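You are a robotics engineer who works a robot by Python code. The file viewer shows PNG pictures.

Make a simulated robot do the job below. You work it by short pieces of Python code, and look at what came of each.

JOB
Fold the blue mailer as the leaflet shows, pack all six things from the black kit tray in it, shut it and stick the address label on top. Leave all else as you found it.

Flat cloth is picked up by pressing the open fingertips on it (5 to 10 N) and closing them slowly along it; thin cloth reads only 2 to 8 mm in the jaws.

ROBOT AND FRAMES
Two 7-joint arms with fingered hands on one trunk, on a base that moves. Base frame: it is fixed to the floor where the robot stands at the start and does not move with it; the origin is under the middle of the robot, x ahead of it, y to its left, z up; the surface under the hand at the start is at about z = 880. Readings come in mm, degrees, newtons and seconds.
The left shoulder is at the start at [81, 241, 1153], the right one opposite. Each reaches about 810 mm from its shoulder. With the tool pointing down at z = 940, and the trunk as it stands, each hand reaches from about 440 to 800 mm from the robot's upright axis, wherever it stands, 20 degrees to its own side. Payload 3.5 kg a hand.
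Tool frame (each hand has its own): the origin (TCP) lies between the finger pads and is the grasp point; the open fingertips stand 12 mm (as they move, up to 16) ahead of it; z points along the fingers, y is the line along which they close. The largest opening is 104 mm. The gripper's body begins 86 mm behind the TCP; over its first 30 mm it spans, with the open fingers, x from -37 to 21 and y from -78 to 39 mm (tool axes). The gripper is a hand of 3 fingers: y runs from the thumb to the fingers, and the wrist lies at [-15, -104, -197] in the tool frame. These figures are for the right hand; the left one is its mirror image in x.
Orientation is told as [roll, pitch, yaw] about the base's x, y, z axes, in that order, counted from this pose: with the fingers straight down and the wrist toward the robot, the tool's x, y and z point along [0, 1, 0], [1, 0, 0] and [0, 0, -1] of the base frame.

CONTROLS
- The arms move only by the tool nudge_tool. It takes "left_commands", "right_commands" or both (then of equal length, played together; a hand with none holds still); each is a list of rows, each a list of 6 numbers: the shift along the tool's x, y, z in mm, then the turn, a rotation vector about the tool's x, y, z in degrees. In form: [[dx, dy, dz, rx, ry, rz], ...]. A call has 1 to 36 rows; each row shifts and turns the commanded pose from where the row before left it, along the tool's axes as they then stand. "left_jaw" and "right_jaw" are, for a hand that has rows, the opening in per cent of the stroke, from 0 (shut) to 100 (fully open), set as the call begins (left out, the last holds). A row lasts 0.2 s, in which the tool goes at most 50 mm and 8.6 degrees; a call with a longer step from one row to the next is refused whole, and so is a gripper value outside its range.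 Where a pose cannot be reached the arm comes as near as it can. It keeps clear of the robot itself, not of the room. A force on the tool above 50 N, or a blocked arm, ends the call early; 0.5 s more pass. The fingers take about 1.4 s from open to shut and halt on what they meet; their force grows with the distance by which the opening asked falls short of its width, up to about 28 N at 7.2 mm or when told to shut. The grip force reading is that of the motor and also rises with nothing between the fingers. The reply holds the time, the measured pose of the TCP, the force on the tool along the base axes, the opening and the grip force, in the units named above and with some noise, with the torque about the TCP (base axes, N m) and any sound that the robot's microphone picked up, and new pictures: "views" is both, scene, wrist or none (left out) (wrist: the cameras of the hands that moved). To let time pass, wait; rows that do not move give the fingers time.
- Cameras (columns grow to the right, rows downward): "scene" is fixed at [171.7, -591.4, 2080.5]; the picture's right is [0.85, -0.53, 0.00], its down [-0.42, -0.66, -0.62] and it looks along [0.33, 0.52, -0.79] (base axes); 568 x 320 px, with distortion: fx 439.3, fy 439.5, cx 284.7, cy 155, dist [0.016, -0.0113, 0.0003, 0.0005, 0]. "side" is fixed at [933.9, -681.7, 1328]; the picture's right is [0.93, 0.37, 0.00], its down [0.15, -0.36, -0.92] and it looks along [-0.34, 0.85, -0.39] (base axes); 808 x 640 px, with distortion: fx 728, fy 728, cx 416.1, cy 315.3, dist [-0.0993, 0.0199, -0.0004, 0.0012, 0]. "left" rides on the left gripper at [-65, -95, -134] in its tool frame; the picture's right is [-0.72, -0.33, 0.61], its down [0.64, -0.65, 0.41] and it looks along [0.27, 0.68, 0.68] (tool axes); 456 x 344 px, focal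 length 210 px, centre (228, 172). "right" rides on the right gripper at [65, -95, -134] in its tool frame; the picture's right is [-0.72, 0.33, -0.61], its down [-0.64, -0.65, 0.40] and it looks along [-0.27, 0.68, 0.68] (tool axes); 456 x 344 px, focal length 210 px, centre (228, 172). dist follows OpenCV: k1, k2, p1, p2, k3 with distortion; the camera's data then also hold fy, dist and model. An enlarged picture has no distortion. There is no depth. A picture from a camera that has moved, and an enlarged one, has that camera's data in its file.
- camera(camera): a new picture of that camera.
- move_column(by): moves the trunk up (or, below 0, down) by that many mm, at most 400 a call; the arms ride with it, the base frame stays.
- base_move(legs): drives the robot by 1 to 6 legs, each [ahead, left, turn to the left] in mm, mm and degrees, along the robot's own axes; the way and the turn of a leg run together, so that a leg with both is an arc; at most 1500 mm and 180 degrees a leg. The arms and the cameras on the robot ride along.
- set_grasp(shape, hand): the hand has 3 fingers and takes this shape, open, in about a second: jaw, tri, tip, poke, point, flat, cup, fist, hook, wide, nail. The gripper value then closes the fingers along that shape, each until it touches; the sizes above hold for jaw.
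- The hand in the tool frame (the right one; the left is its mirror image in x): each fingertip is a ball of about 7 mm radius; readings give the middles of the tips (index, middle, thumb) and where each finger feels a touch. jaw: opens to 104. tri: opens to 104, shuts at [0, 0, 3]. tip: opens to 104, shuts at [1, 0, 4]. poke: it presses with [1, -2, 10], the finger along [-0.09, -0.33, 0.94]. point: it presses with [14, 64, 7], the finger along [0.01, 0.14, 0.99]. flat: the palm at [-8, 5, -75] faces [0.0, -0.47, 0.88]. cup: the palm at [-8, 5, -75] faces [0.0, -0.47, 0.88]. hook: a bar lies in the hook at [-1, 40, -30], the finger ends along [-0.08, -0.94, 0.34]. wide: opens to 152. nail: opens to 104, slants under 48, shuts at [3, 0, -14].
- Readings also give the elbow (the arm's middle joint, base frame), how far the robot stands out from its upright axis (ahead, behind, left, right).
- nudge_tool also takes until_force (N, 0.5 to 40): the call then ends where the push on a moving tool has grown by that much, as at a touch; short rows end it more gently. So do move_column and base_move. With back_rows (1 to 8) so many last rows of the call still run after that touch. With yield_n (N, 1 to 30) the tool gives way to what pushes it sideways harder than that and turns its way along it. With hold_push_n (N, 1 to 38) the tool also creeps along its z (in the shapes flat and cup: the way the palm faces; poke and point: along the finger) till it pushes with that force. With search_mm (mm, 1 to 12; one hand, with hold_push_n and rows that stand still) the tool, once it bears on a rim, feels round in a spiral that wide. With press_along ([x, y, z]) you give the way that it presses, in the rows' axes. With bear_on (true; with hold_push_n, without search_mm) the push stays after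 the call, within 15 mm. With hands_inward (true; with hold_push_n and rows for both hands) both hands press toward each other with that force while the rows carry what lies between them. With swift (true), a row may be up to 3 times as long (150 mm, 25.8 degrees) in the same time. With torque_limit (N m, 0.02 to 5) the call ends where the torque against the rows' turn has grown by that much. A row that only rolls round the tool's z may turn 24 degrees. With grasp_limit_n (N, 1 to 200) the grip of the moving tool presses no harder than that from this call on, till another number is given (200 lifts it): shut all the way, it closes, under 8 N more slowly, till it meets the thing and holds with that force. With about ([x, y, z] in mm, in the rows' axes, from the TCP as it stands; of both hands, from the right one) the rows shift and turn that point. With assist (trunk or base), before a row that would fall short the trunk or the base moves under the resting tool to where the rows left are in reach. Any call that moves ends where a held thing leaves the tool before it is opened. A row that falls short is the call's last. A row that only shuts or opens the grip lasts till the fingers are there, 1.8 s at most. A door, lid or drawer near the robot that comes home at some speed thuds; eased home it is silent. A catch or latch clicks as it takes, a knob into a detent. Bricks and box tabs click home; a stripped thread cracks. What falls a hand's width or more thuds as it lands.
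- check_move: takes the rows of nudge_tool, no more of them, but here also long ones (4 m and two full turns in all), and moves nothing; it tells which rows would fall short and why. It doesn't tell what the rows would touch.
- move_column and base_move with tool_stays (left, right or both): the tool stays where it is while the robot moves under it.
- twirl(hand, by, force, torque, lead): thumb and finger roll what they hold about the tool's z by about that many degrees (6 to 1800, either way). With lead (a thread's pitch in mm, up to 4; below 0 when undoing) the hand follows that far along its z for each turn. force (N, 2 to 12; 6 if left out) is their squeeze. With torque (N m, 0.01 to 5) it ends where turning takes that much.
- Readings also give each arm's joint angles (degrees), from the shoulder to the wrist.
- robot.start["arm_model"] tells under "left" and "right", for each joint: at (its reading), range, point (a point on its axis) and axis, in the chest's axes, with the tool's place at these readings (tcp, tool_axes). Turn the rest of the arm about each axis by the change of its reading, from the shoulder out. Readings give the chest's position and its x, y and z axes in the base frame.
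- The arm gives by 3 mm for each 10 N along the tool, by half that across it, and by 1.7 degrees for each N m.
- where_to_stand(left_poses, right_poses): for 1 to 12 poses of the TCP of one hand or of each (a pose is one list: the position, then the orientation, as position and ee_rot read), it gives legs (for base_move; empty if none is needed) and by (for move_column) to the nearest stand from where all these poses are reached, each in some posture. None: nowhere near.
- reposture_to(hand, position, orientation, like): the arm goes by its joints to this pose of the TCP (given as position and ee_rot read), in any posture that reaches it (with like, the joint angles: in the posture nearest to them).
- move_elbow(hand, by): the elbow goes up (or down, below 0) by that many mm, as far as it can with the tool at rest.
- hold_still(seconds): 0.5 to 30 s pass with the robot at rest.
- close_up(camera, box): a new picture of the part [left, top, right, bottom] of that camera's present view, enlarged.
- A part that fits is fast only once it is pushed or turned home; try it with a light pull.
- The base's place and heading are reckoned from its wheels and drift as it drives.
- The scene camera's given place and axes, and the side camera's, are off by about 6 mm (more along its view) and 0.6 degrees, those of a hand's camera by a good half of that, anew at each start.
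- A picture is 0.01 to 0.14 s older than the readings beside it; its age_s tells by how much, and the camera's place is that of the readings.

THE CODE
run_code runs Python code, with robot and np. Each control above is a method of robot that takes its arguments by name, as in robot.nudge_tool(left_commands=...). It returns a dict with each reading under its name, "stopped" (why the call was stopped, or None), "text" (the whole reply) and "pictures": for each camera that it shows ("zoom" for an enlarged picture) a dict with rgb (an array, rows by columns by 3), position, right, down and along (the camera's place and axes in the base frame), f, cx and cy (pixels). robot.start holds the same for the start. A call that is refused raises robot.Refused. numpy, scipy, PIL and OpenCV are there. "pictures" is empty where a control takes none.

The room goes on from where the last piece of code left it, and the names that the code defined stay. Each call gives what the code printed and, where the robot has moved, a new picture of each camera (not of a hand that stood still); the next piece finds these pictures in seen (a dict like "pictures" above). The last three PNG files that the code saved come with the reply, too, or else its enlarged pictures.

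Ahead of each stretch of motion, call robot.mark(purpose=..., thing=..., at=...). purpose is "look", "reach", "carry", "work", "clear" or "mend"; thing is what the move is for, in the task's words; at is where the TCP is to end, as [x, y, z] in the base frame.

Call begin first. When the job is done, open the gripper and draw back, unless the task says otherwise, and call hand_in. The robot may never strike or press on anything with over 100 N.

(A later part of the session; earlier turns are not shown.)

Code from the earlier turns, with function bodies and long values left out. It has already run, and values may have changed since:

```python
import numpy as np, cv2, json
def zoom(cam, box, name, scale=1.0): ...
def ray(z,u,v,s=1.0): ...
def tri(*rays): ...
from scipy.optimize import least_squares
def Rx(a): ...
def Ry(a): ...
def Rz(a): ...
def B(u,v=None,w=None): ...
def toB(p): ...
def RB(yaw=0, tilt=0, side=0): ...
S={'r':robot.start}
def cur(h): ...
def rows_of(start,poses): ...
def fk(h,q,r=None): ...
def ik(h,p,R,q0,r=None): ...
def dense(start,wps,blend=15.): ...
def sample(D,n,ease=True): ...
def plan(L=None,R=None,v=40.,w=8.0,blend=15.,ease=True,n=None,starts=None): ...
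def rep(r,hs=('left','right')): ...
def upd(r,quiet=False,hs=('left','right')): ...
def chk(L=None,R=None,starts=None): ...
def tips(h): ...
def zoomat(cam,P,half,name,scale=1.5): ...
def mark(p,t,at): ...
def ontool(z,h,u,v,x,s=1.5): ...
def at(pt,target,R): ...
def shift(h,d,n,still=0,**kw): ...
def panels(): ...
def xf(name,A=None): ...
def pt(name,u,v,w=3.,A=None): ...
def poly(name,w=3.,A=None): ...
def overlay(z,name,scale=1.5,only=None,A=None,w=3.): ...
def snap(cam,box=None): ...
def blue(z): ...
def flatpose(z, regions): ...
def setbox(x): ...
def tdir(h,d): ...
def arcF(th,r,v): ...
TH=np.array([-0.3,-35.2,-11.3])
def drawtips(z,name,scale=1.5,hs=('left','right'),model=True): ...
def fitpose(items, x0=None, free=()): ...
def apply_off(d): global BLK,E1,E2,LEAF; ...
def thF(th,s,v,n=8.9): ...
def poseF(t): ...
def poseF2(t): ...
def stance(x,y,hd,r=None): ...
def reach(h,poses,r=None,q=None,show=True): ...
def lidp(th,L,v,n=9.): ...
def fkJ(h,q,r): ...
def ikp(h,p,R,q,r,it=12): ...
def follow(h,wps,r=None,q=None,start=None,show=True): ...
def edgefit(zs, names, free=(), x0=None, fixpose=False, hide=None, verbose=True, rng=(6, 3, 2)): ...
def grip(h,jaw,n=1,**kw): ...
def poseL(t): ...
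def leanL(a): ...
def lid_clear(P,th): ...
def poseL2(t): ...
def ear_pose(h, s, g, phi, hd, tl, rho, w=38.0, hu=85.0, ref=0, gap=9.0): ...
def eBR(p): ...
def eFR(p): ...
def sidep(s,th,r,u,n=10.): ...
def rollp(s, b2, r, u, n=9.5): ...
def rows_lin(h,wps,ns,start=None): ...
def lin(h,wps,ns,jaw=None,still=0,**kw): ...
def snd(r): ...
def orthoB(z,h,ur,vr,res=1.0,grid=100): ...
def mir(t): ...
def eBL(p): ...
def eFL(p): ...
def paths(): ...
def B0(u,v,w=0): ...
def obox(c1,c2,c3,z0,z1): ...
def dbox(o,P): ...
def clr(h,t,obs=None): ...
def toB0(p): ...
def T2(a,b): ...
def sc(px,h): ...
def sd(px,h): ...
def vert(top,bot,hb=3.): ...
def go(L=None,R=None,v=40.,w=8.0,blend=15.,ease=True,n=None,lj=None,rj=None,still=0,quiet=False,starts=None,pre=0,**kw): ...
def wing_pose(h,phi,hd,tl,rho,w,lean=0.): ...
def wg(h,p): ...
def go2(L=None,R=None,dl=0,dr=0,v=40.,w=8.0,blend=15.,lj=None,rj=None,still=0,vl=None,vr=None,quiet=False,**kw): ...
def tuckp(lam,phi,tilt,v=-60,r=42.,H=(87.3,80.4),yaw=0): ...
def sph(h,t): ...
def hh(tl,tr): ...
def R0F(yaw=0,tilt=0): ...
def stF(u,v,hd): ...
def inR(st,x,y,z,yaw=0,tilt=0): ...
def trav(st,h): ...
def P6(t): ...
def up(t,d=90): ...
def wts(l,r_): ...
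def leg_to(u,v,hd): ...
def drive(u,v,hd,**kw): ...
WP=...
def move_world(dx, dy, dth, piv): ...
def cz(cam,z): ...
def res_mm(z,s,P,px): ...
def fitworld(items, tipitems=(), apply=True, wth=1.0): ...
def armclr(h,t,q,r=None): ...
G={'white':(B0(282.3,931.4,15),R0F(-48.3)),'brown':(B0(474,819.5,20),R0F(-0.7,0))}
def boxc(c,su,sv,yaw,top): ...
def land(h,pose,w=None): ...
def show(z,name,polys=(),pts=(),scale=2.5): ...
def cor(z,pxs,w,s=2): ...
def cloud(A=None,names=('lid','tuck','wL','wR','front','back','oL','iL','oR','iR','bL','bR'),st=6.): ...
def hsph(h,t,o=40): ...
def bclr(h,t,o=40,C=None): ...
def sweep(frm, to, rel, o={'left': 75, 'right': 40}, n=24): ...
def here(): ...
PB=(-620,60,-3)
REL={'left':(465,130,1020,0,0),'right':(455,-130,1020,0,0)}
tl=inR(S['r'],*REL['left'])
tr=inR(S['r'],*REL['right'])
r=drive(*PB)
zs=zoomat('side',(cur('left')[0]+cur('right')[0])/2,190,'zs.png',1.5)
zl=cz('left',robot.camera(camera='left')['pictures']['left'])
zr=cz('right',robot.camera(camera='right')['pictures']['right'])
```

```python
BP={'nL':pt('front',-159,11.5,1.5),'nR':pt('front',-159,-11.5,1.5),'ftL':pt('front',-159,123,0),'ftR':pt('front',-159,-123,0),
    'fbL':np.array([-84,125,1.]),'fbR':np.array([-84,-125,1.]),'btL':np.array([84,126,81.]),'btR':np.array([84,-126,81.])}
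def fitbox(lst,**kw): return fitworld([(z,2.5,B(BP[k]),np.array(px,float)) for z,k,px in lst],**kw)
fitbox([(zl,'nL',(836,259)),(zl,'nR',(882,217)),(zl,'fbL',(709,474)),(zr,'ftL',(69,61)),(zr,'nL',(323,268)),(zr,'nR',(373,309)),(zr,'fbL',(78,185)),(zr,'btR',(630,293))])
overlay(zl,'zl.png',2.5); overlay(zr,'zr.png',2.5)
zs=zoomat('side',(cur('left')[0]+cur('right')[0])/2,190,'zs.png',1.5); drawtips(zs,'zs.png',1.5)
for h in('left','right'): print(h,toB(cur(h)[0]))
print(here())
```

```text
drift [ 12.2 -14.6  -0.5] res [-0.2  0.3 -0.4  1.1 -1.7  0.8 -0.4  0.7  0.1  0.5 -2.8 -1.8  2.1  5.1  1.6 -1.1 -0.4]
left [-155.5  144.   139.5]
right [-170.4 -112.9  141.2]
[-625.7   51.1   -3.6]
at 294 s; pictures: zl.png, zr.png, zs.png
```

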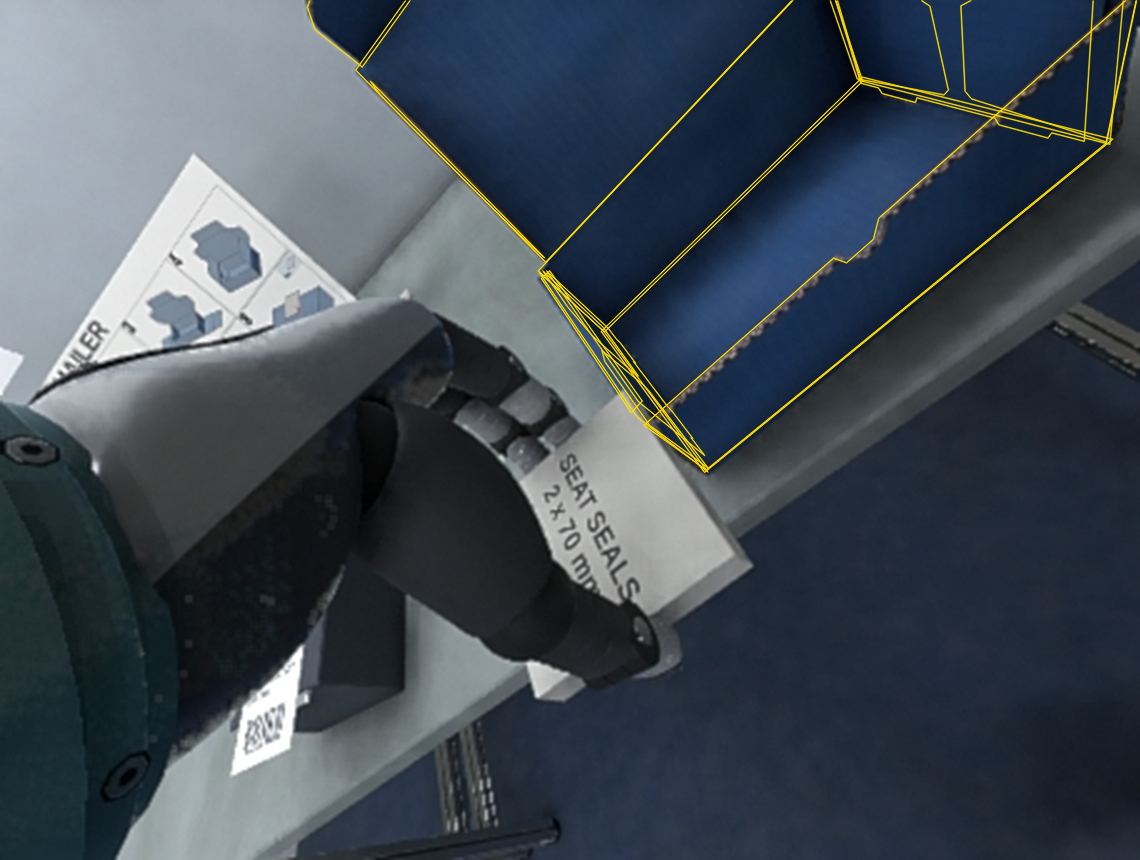

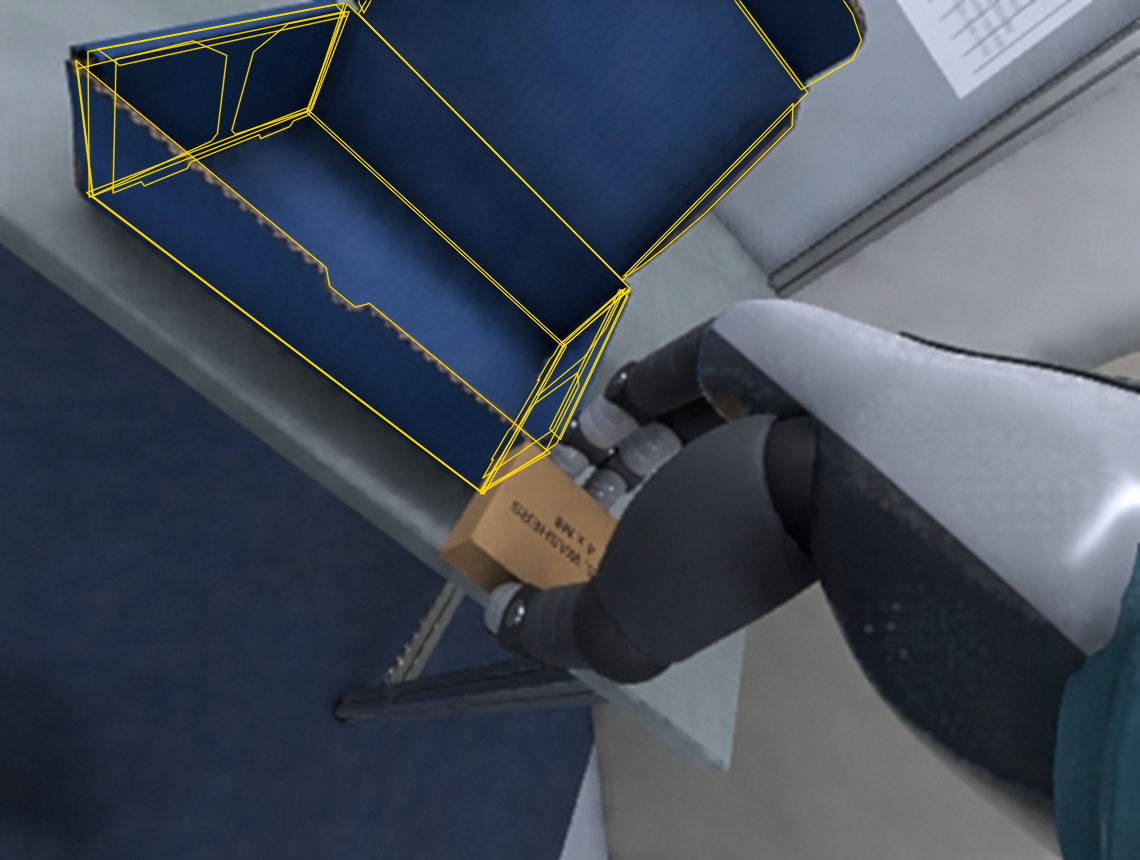

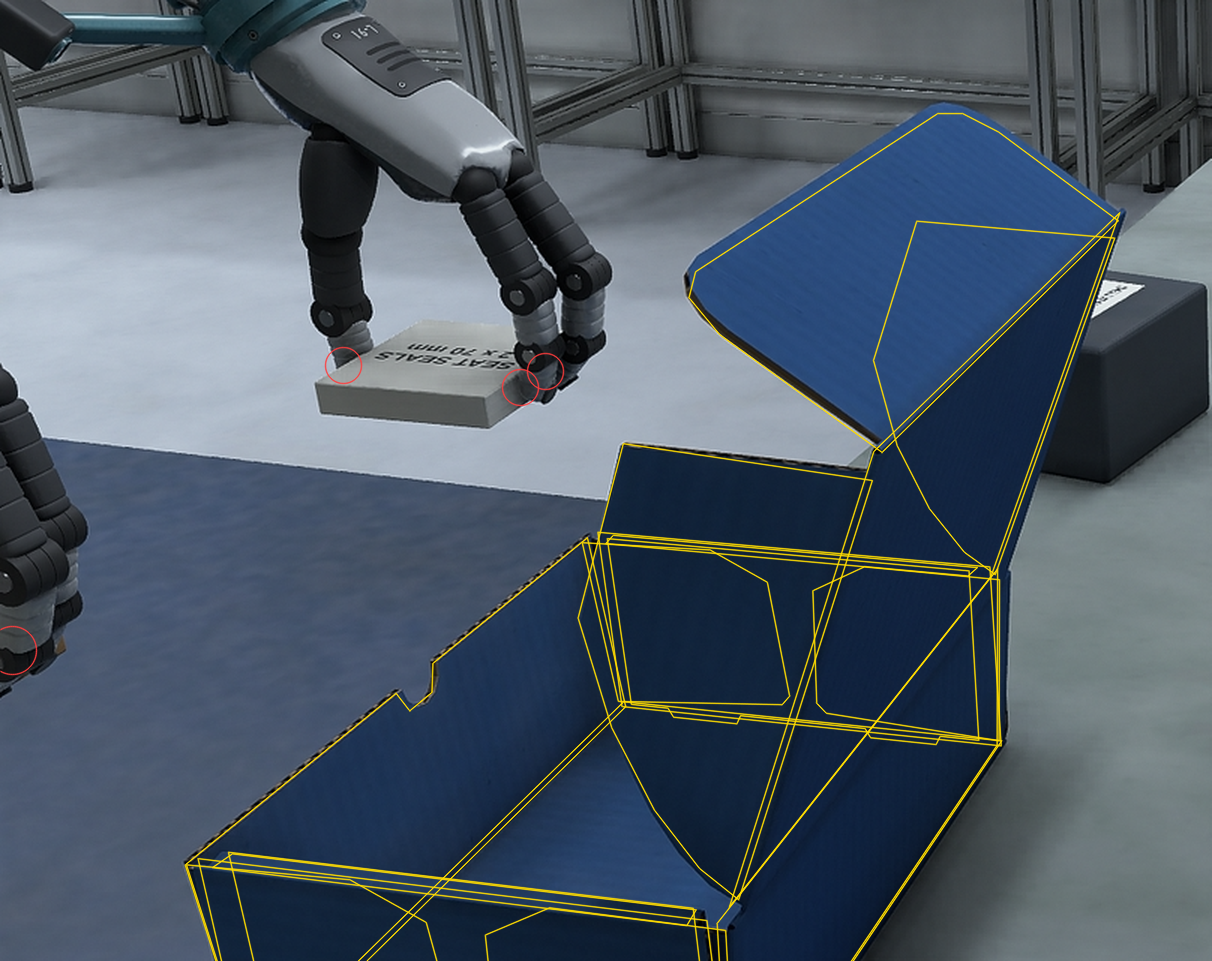

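```python
p,R=cur('left')
def inhand(z,h,px,zt,s=2.5):
    p,R=cur(h); o,d=ray(z,*px,s); o=(o-p)@R; d=d@R; return o+d*(zt-o[2])/d[2]
print([np.round(inhand(zl,'left',q,-0.8)) for q in[(620,392),(735,547),(535,690)]])
print([np.round(inhand(zr,'right',q,-3)) for q in[(528,440),(468,545)]])
tW=(B([4,64,15.5]),RB())
mark('carry','white box into the mailer',tW[0])
wl=[(B([2,64,122]),RB()),up(tW,10)]
follow('left',wl)
D=dense(cur('left'),wl,30); print(min(bclr('left',t,74) for t in sample(D,30,False)), min(hh(t,cur('right'))[0] for t in sample(D,30,False)), np.round([toB(t[0]) for t in sample(D,14,False)]).tolist())
```

```text
[array([-33.,  34.,  -1.]), array([-37., -38.,  -1.]), array([ 40., -38.,  -1.])]
[array([25., 21., -3.]), array([ 25., -23.,  -3.])]
   left [108, 18, -94, 83, 63, -76, 71] err 0.0 margin 20 elbowB [-240.  323.  315.]
   left [98, 17, -98, 82, 54, -69, 76] err 0.0 margin 40 elbowB [-237.  320.  264.]
(16, 'back', 9) 73 [[-138.0, 135.0, 138.0], [-121.0, 126.0, 136.0], [-103.0, 118.0, 134.0], [-86.0, 109.0, 132.0], [-68.0, 100.0, 130.0], [-51.0, 91.0, 128.0], [-35.0, 83.0, 125.0], [-20.0, 75.0, 120.0], [-9.0, 70.0, 112.0], [-2.0, 66.0, 99.0], [2.0, 65.0, 83.0], [3.0, 64.0, 64.0], [4.0, 64.0, 45.0], [4.0, 64.0, 26.0]]
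at 294 s; pictures: none, as the robot has not moved
```

```python
r=go(L=wl,v=36,blend=30)
r=shift('left',[0,0,-14],4,until_force=2.5)
```

```text
t 297.1 stopped: None
  left B [ 2.9 66.  25. ] rpyB [ 0.  -0.2  0. ] F_B [-0.5  0.1  0.5] w 71.1 g 13.9 q [99, 18, -99, 83, 54, -69, 77]
   | left_touch: [[-5.8, 34.5, 3.5], [9.7, 35.1, 3.9], [-0.4, -39.9, 2.6]]
   | right_touch: [[6.1, 20.7, 4.4], [-10.5, 20.7, 3.4], [0.1, -21.0, 3.0]]
   | left joints allow a turn about the tool's z of: [100.0, -70.0]
   | stops so far: 1, the hardest at 52 N
t 298.6 stopped: stopped in row 4 (left hand): the force on the tool changed by as much as was asked; the commanded pose now lies on the row's line, as far along as the tool got
  left B [ 4.2 64.5 14.9] rpyB [ 0.  -0.2  0. ] F_B [-0.2 -0.5  0.4] w 71.0 g 14.2 q [98, 17, -99, 82, 53, -68, 77]
  right B [-170.7 -113.   141.1] rpyB [ 0.1 -0.1 -1.3] F_B [ 0.2 -0.4  0.2] w 36.9 g 13.6 q [116, 42, -93, 131, 67, -88, 90]
   | left_touch: [[-4.9, 36.4, 4.1], [10.2, 35.8, 6.0], [-1.7, -39.8, 3.3]]
   | right_touch: [[6.3, 21.0, 4.0], [-11.2, 20.2, 3.6], [-0.5, -21.6, 2.4]]
   | left joints allow a turn about the tool's z of: [90.0, -70.0]
   | stops so far: 1, the hardest at 52 N
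   | stopped in row 4 (left hand): the force on the tool changed by as much as was asked; the commanded pose now lies on the row's line, as far along as the tool got
at 299 s; pictures: scene, left, side
```

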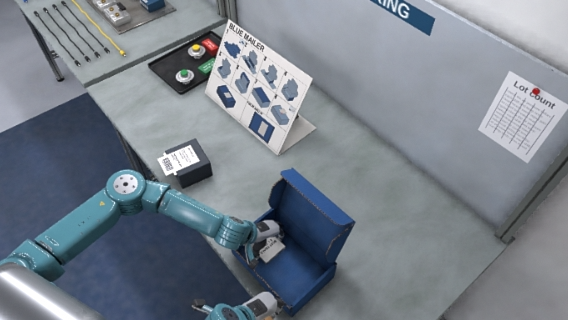

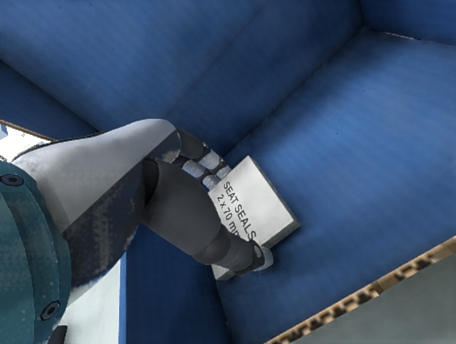

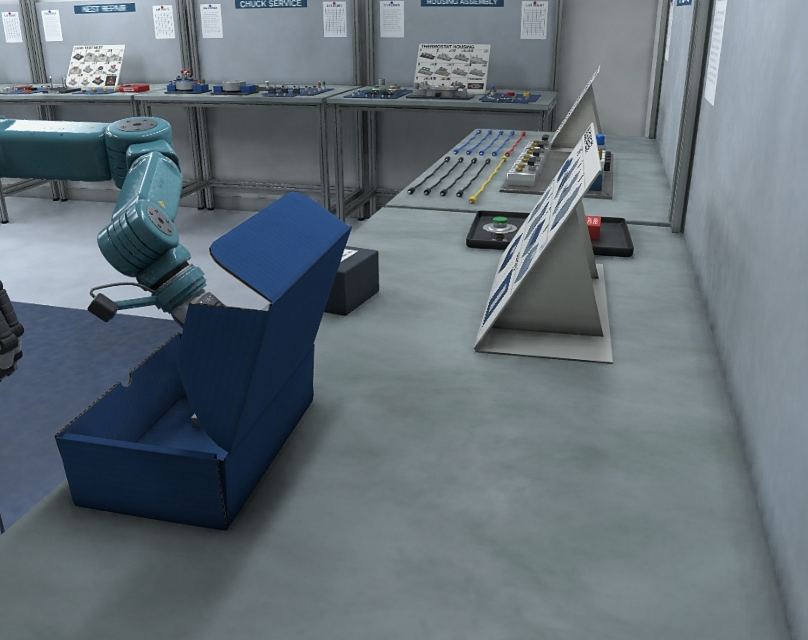

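```python
tl=inR(S['r'],*REL['left'])
mark('clear','white box',tl[0])
r=go(L=[(B([2,64,135]),RB()),tl],v=38,blend=30,lj=56,pre=2)
tBn=(B([-20,-65,18.5]),RB())
wr=[(B([-22,-65,126]),RB()),up(tBn,10)]
D=dense(cur('right'),wr,30); print(min(bclr('right',t,40) for t in sample(D,30,False)), min(hh(cur('left'),t)[0] for t in sample(D,30,False)), np.round([toB(t[0]) for t in sample(D,14,False)]).tolist())
if not r['stopped']:
    mark('carry','brown box into the mailer',tBn[0])
    r=go(R=wr,v=36,blend=30)
    if not r['stopped']: r=shift('right',[0,0,-15],4,until_force=2.5)
```

```text
t 302.4 stopped: None
  left B [-150.1  142.6  141.8] rpyB [-0.1  0.  -1.4] F_B [-0.2 -0.2 -0.9] w 85.2 g 0.1 q [114, 42, -90, 128, 66, -88, 87]
   | right_touch: [[6.3, 20.4, 3.5], [-11.7, 20.1, 3.8], [0.3, -21.2, 3.4]]
   | left joints allow a turn about the tool's z of: [230.0, -130.0]
   | stops so far: 1, the hardest at 52 N
(15, 'front', 18) 71 [[-153.0, -108.0, 139.0], [-136.0, -102.0, 138.0], [-119.0, -96.0, 136.0], [-102.0, -91.0, 134.0], [-84.0, -85.0, 132.0], [-68.0, -80.0, 130.0], [-52.0, -75.0, 127.0], [-39.0, -71.0, 121.0], [-30.0, -68.0, 111.0], [-25.0, -66.0, 98.0], [-22.0, -65.0, 82.0], [-21.0, -65.0, 65.0], [-20.0, -65.0, 47.0], [-20.0, -65.0, 29.0]]
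t 304.5 stopped: None
  right B [-19.9 -64.3  28.9] rpyB [ 0.1  0.1 -0.1] F_B [ 0.3 -0.  -0.3] w 36.7 g 14.0 q [101, 24, -99, 92, 54, -69, 76]
   | right_touch: [[5.8, 20.7, 4.2], [-11.0, 20.1, 3.5], [-0.3, -20.6, 2.5]]
   | right joints allow a turn about the tool's z of: [90.0, -110.0]
   | stops so far: 1, the hardest at 52 N
t 306.0 stopped: stopped in row 4 (right hand): the force on the tool changed by as much as was asked; the commanded pose now lies on the row's line, as far along as the tool got
  left B [-150.3  143.2  141.7] rpyB [ 0.   0.1 -1.4] F_B [0.4 0.8 0.2] w 85.2 g 0.1 q [113, 42, -90, 128, 66, -88, 87]
  right B [-20.2 -64.9  17.8] rpyB [ 0.1  0.1 -0.1] F_B [ 0.1 -0.1  0.8] w 36.7 g 13.9 q [100, 24, -101, 91, 53, -67, 77]
   | right_touch: [[6.0, 21.1, 3.8], [-11.8, 20.5, 3.4], [0.2, -21.2, 3.3]]
   | right joints allow a turn about the tool's z of: [90.0, -110.0]
   | stops so far: 1, the hardest at 52 N
   | stopped in row 4 (right hand): the force on the tool changed by as much as was asked; the commanded pose now lies on the row's line, as far along as the tool got
at 306 s; pictures: scene, right, left, side
```

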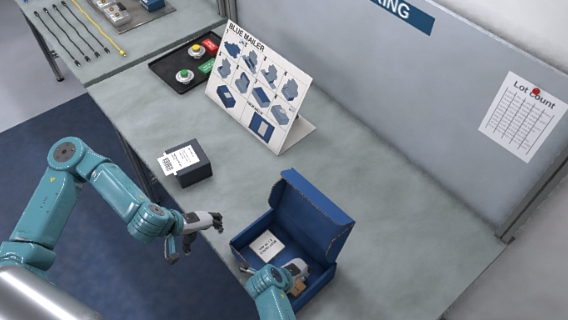

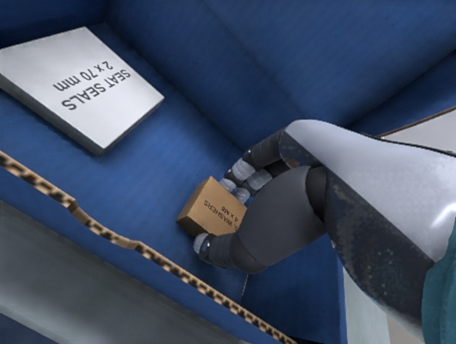

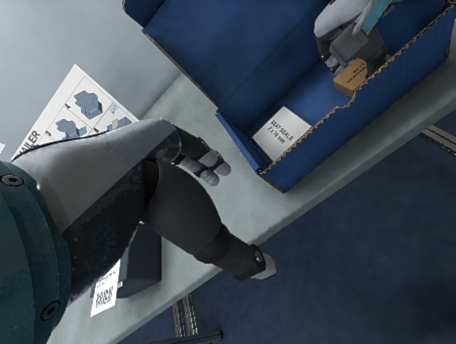

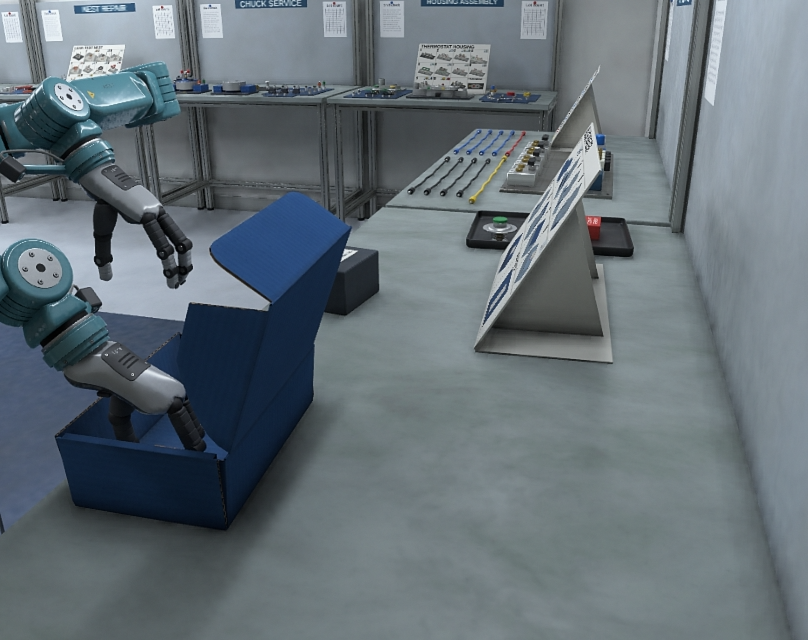

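```python
tr=inR(S['r'],*REL['right'])
mark('clear','brown box',tr[0])
r=go(R=[(B([-22,-65,138]),RB()),tr],v=38,blend=30,rj=48,pre=2)
G['green']=(B0(384,814,18),R0F(2)); G['yellow']=(B0(398,911,48),R0F(-30))
for T in [(-305,900,0),(-305,870,0),(-305,850,-4)]:
    st=stF(*T); print(T,sweep(here(),np.array(T,float),REL,{'left':85,'right':50}))
    a=inR(st,*REL['left']); b=inR(st,*REL['right'])
    ql,_=follow('left',[up(G['yellow'],70),G['yellow']],r=st); qr,_=follow('right',[up(G['green'],80),G['green']],r=st)
    print(hh(up(G['yellow'],70),b),hh(G['yellow'],b),hh(a,up(G['green'],80)),armclr('right',G['green'],qr,st),armclr('right',up(G['green'],80),qr,st))
```

```text
t 309.6 stopped: None
  right B [-169.  -114.8  139.2] rpyB [ 0.1 -0.5 -1.5] F_B [-0.1  0.   0.1] w 48.2 g 0.1 q [116, 42, -93, 131, 67, -87, 90]
   | right joints allow a turn about the tool's z of: [130.0, -240.0]
   | stops so far: 1, the hardest at 52 N
(-305, 900, 0) {('left', 'box'): (50, 0), ('left', 'block'): (105, 8), ('left', 'leaf'): (200, 17), ('right', 'box'): (46, 6), ('right', 'block'): (105, 14), ('right', 'leaf'): (149, 24), ('base', 'u'): np.float64(-304.99990737940897)}
   left [102, 1, -83, 37, 82, -59, 7] err 0.0 margin 22 elbowB [  44. 1117.  288.]
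   left [96, 2, -86, 38, 79, -53, 8] err 0.0 margin 25 elbowB [  44. 1119.  251.]
   right [104, 15, -93, 63, 66, -65, 52] err 0.0 margin 18 elbowB [ 60. 608. 293.]
   right [97, 14, -96, 62, 60, -59, 56] err 0.0 margin 37 elbowB [ 61. 611. 251.]
(127, (np.int64(4), np.int64(3))) (122, (np.int64(4), np.int64(3))) (138, (np.int64(3), np.int64(4))) (77, 49) (112, 65)
(-305, 870, 0) {('left', 'box'): (50, 0), ('left', 'block'): (105, 8), ('left', 'leaf'): (193, 18), ('right', 'box'): (46, 7), ('right', 'block'): (106, 14), ('right', 'leaf'): (145, 24), ('base', 'u'): np.float64(-304.9999073794091)}
   left [102, 7, -84, 43, 83, -59, 7] err 0.0 margin 21 elbowB [  45. 1118.  287.]
   left [96, 7, -86, 44, 79, -53, 8] err 0.0 margin 30 elbowB [  44. 1120.  251.]
   right [104, 10, -93, 59, 66, -66, 53] err 0.0 margin 18 elbowB [ 64. 605. 293.]
   right [96, 9, -96, 58, 60, -59, 57] err 0.0 margin 32 elbowB [ 64. 608. 250.]
(151, (np.int64(4), np.int64(3))) (147, (np.int64(4), np.int64(3))) (113, (np.int64(3), np.int64(4))) (77, 49) (112, 65)
(-305, 850, -4) {('left', 'box'): (50, 0), ('left', 'block'): (105, 8), ('left', 'leaf'): (180, 19), ('right', 'box'): (46, 7), ('right', 'block'): (106, 15), ('right', 'leaf'): (152, 24), ('base', 'u'): np.float64(-304.999998984364)}
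   left [102, 19, -85, 56, 81, -60, 12] err 0.0 margin 21 elbowB [  56. 1136.  287.]
   left [96, 20, -87, 57, 78, -53, 14] err 0.0 margin 43 elbowB [  55. 1138.  252.]
   right [103, -3, -92, 45, 68, -64, 48] err 0.0 margin 18 elbowB [ 46. 624. 289.]
   right [95, -3, -95, 43, 62, -57, 51] err 0.0 margin 20 elbowB [ 45. 628. 246.]
(203, (np.int64(4), np.int64(3))) (199, (np.int64(4), np.int64(3))) (67, (np.int64(3), np.int64(4))) (77, 49) (112, 65)
at 310 s; pictures: scene, right, side
```

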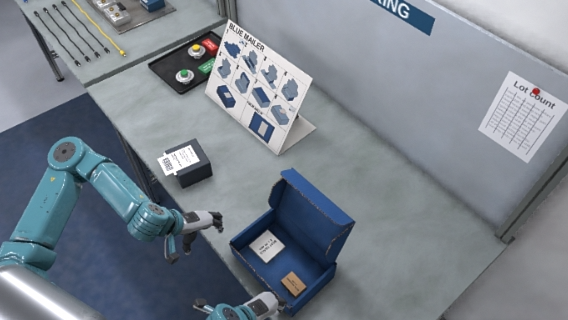

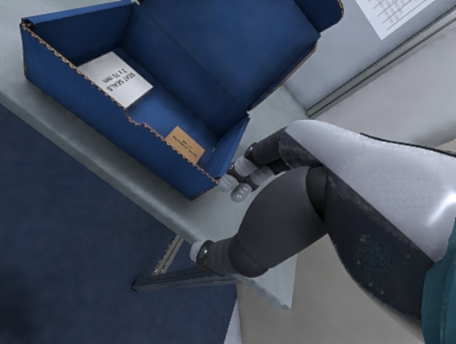

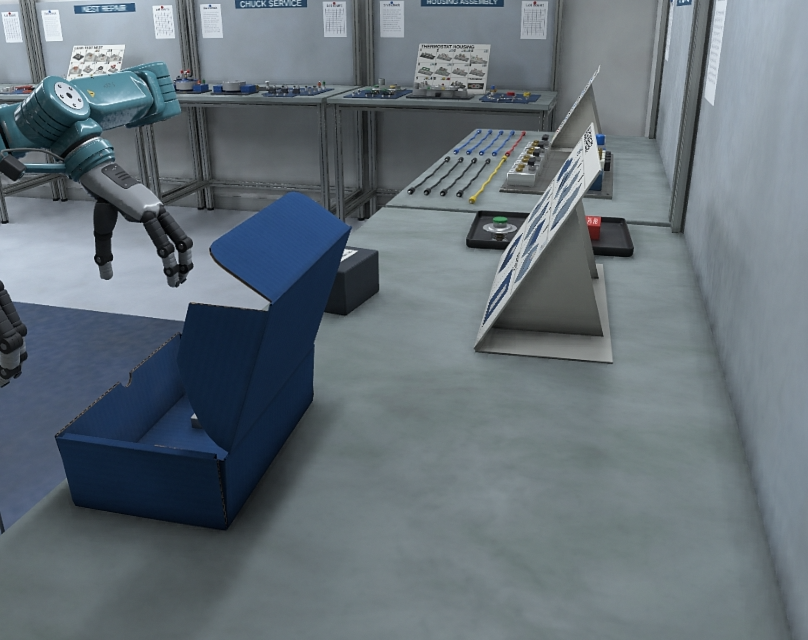

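```python
G['yellow']=(B0(398,911,48),R0F(-10))
mark('reach','yellow thermostat and green box in the kit tray',G['yellow'][0])
r=drive(-305,865,0)
print({k:np.round(v) for k,v in WP.items()})
def hcam(h): return cz(h,robot.camera(camera=h)['pictures'][h])
zl=hcam('left'); zr=hcam('right')
IT_={'green':((383,813.5),85,50,2,21.3),'red':((459.5,902),34,75,-4.7,33)}
def circ(c,rad,w): return [B0(c[0]+rad*np.cos(a),c[1]+rad*np.sin(a),w) for a in np.linspace(0,2*np.pi,32)]
def traypol(): return [boxc(*v) for v in IT_.values()]+[circ(c,rad,w) for c in TH.values() for rad,w in((15,50),(35,33))]+[[B0(u,v,21) for u,v in((213,779),(530,779),(530,988),(213,988))]]
TH={'y':(398,911),'g':(270,822)}
show(zl,'zl.png',traypol()); show(zr,'zr.png',traypol())
```

```text
t 314.3 leg [295. 824.   4.] -> [-309.  890.] -0.5 stopped None []
{'wA': array([284., 986.,  20.]), 'wB': array([334., 929.,  20.]), 'wC': array([278., 878.,  20.]), 'wD': array([228., 936.,  20.]), 'r0': array([447., 940.,  35.]), 'r1': array([479., 937.,  35.]), 'r2': array([473., 862.,  35.]), 'r3': array([441., 865.,  35.]), 'yc': array([397., 912.,  51.]), 'gc': array([268., 822.,  51.])}
at 314 s; pictures: scene, right, left, side, zl.png, zr.png
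```

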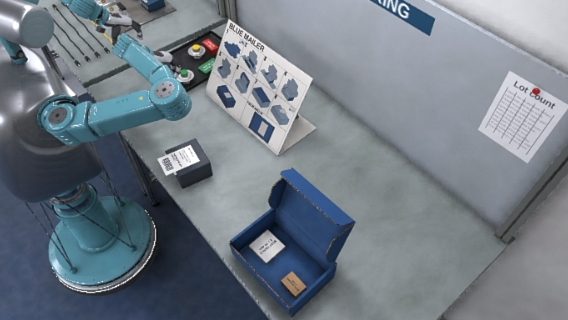

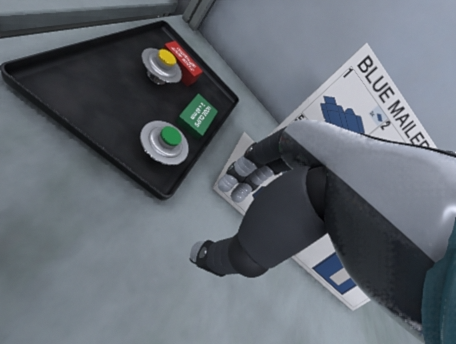

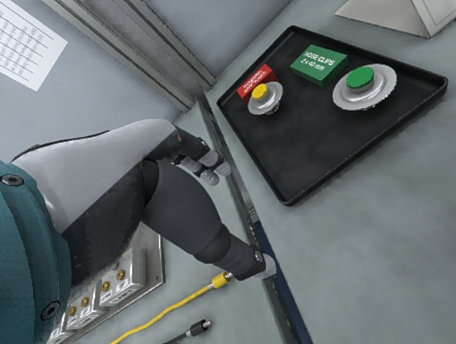

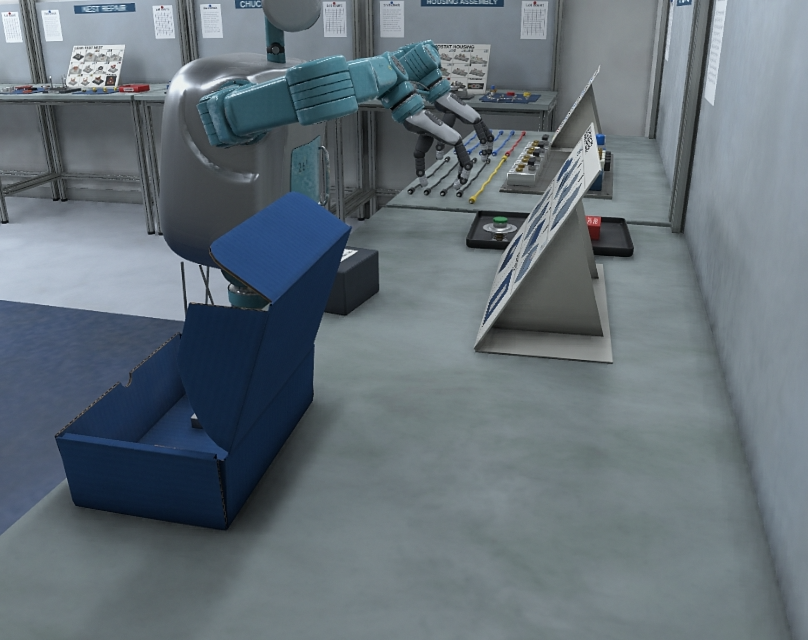

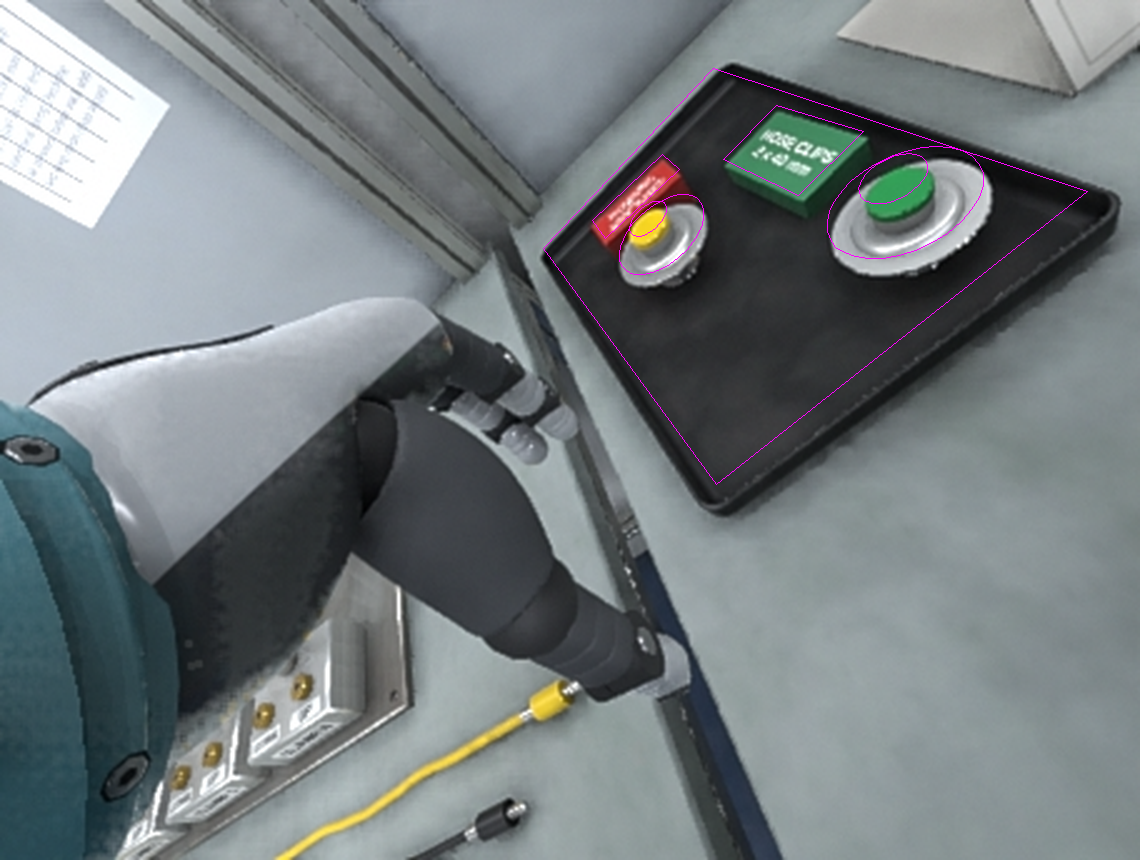

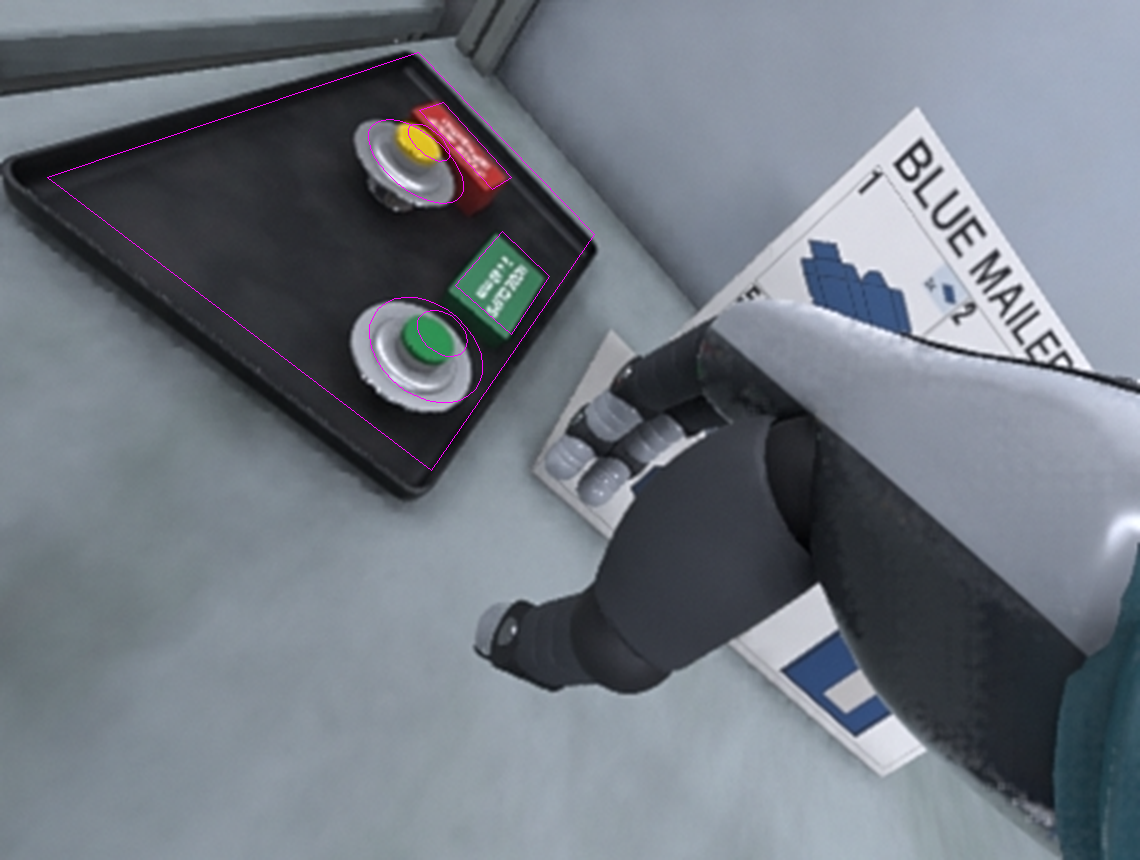

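```python
zl=cz('left',zoom('left',[225,20,405,150],'zl.png',2.5)); zr=cz('right',zoom('right',[95,30,280,170],'zr.png',2.5))
```

```text
at 314 s; pictures: zl.png, zr.png
```

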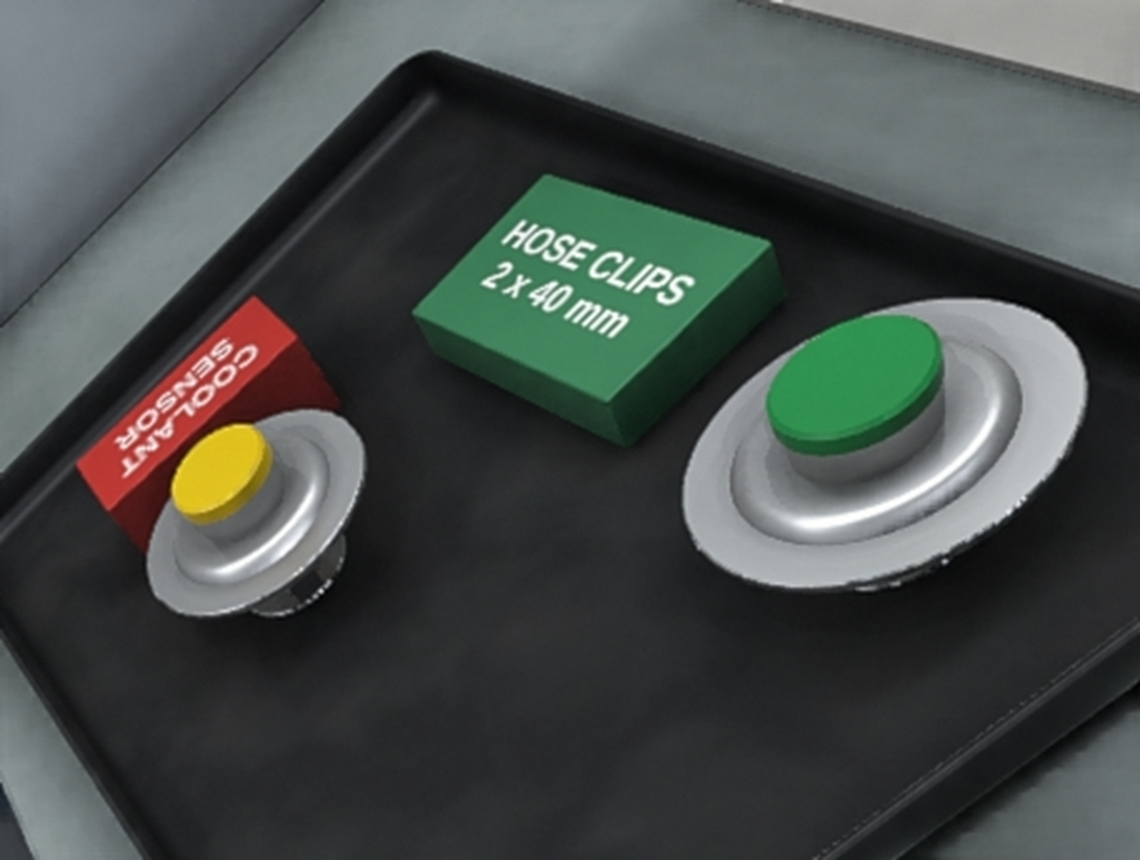

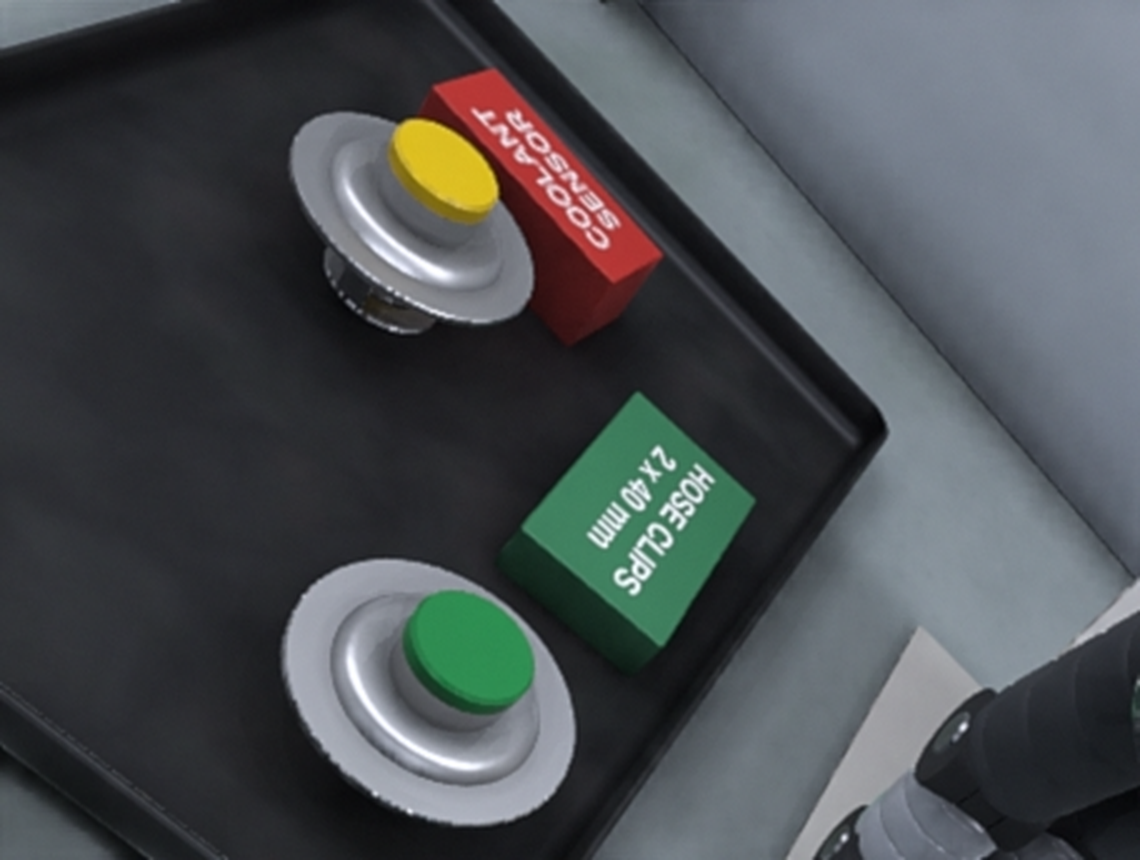

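```python
PP={'yc':((219,468),(445,163)),'gc':((854,377),(470,645)),'gFL':((413,314),(639,392)),'gFR':((548,174),(756,501)),'gNR':((772,243),(664,647)),'gNL':((609,403),(522,527)),
    'r0':((108,510),(434,87)),'r1':((77,464),(495,68)),'r2':((255,295),(662,256)),'r3':((298,337),(614,285))}
def tri2(a,b):
    o=tri(ray(zl,*a,2.5),ray(zr,*b,2.5)); return o
for k,(a,b) in PP.items(): 
    o=tri2(a,b); print(k,o if not isinstance(o,tuple) else o)
```

```text
yc (array([691.9, 814.5, 929.9]), [0.3, 0.3])
gc (array([580.9, 704.3, 929.7]), [0.0, 0.0])
gFL (array([737.7, 748.1, 897. ]), [0.5, 0.5])
gFR (array([747.4, 698.9, 897.9]), [0.3, 0.3])
gNR (array([665.2, 680.2, 897.2]), [0.3, 0.3])
gNL (array([652. , 729.2, 898.8]), [0.4, 0.4])
r0 (array([741. , 852.5, 910.3]), [0.2, 0.2])
r1 (array([774. , 855.5, 910.7]), [0.4, 0.4])
r2 (array([780.3, 780.2, 910.5]), [0.1, 0.1])
r3 (array([748.6, 777.5, 909.1]), [0.2, 0.2])
at 314 s; pictures: none, as the robot has not moved
```

```python
Q={k:tri2(*v)[0] for k,v in PP.items()}
new=np.array([Q['yc'],Q['gc'],np.mean([Q[k] for k in('gFL','gFR','gNR','gNL')],0),np.mean([Q[k] for k in('r0','r1','r2','r3')],0)])
old=np.array([B0(397.5,911.5,50),B0(269,822,50),B0(384,813,20),B0(460,901.5,32)])
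def fitrig(old,new):
    piv=old.mean(0)*[1,1,0]; f=lambda x:((old-piv)@Rz(x[2]).T+piv+[x[0],x[1],0]-new)[:,:2].ravel()
    o=least_squares(f,np.zeros(3)); print('drift',o.x,'res',o.fun); move_world(*o.x,piv)
fitrig(old,new)
for k in Q: print(k,toB0(Q[k]))
print(here())
QF={k:toB0(v) for k,v in Q.items()}
G['yellow']=(B0(QF['yc'][0],QF['yc'][1],48),R0F(-10))
G['yellow']=(G['yellow'][0]-G['yellow'][1]@np.array([2.5,0,0]),G['yellow'][1])
follow('left',[up(G['yellow'],35)]); print(toB0(cur('left')[0]),toB0(cur('right')[0]),hh(up(G['yellow'],35),cur('right')))
```

```text
drift [-6.5  1.9 -0.3] res [ 2.8 -0.   2.6 -0.  -2.3  1.1 -3.  -1. ]
yc [394.8 912.   49.9]
gc [266.5 822.5  49.7]
gFL [428.5 838.7  17. ]
gFR [429.6 788.5  17.9]
gNR [345.4 784.2  17.2]
gNL [340.8 834.8  18.8]
r0 [449.7 941.   30.3]
r1 [482.7 938.2  30.7]
r2 [476.  863.   30.5]
r3 [444.3 865.7  29.1]
[-303.   883.2   -0.2]
   left [101, 7, -90, 54, 67, -62, 43] err 0.0 margin 21 elbowB [  54. 1129.  277.]
[ 166.4 1008.1  140.3] [151.8 749.7 138.8] (109, (np.int64(4), np.int64(3)))
at 314 s; pictures: none, as the robot has not moved
```

```python
mark('reach','yellow thermostat',G['yellow'][0])
r=go(L=[up(G['yellow'],52),up(G['yellow'],24)],v=40,blend=25,lj=32)
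TH={'y':tuple(QF['yc'][:2]),'g':tuple(QF['gc'][:2])}
IT_={'green':((386,811.5),86,50.5,3,18),'red':((463,902),32.5,75.5,-4.6,30)}
zl=zoomat('left',G['yellow'][0],70,'zl.png',2.5); show(zl,'zl.png',traypol(),land('left',G['yellow']))
print(toB0(cur('left')[0]),S['r']['left_fingertips'])
```

```text
t 316.5 stopped: None
  left B [372.3 919.   70.8] rpyB [ 0.1  0.1 -8. ] F_B [0.2 0.9 0. ] w 48.8 g 0.1 q [100, 6, -91, 53, 67, -61, 44]
   | left joints allow a turn about the tool's z of: [40.0, -40.0]
   | stops so far: 1, the hardest at 52 N
[395.2 907.3  70.8] [[-6.0, 31.0, 4.3], [12.6, 31.2, 3.4], [-0.4, -32.0, 3.4]]
at 317 s; pictures: scene, left, side, zl.png
```

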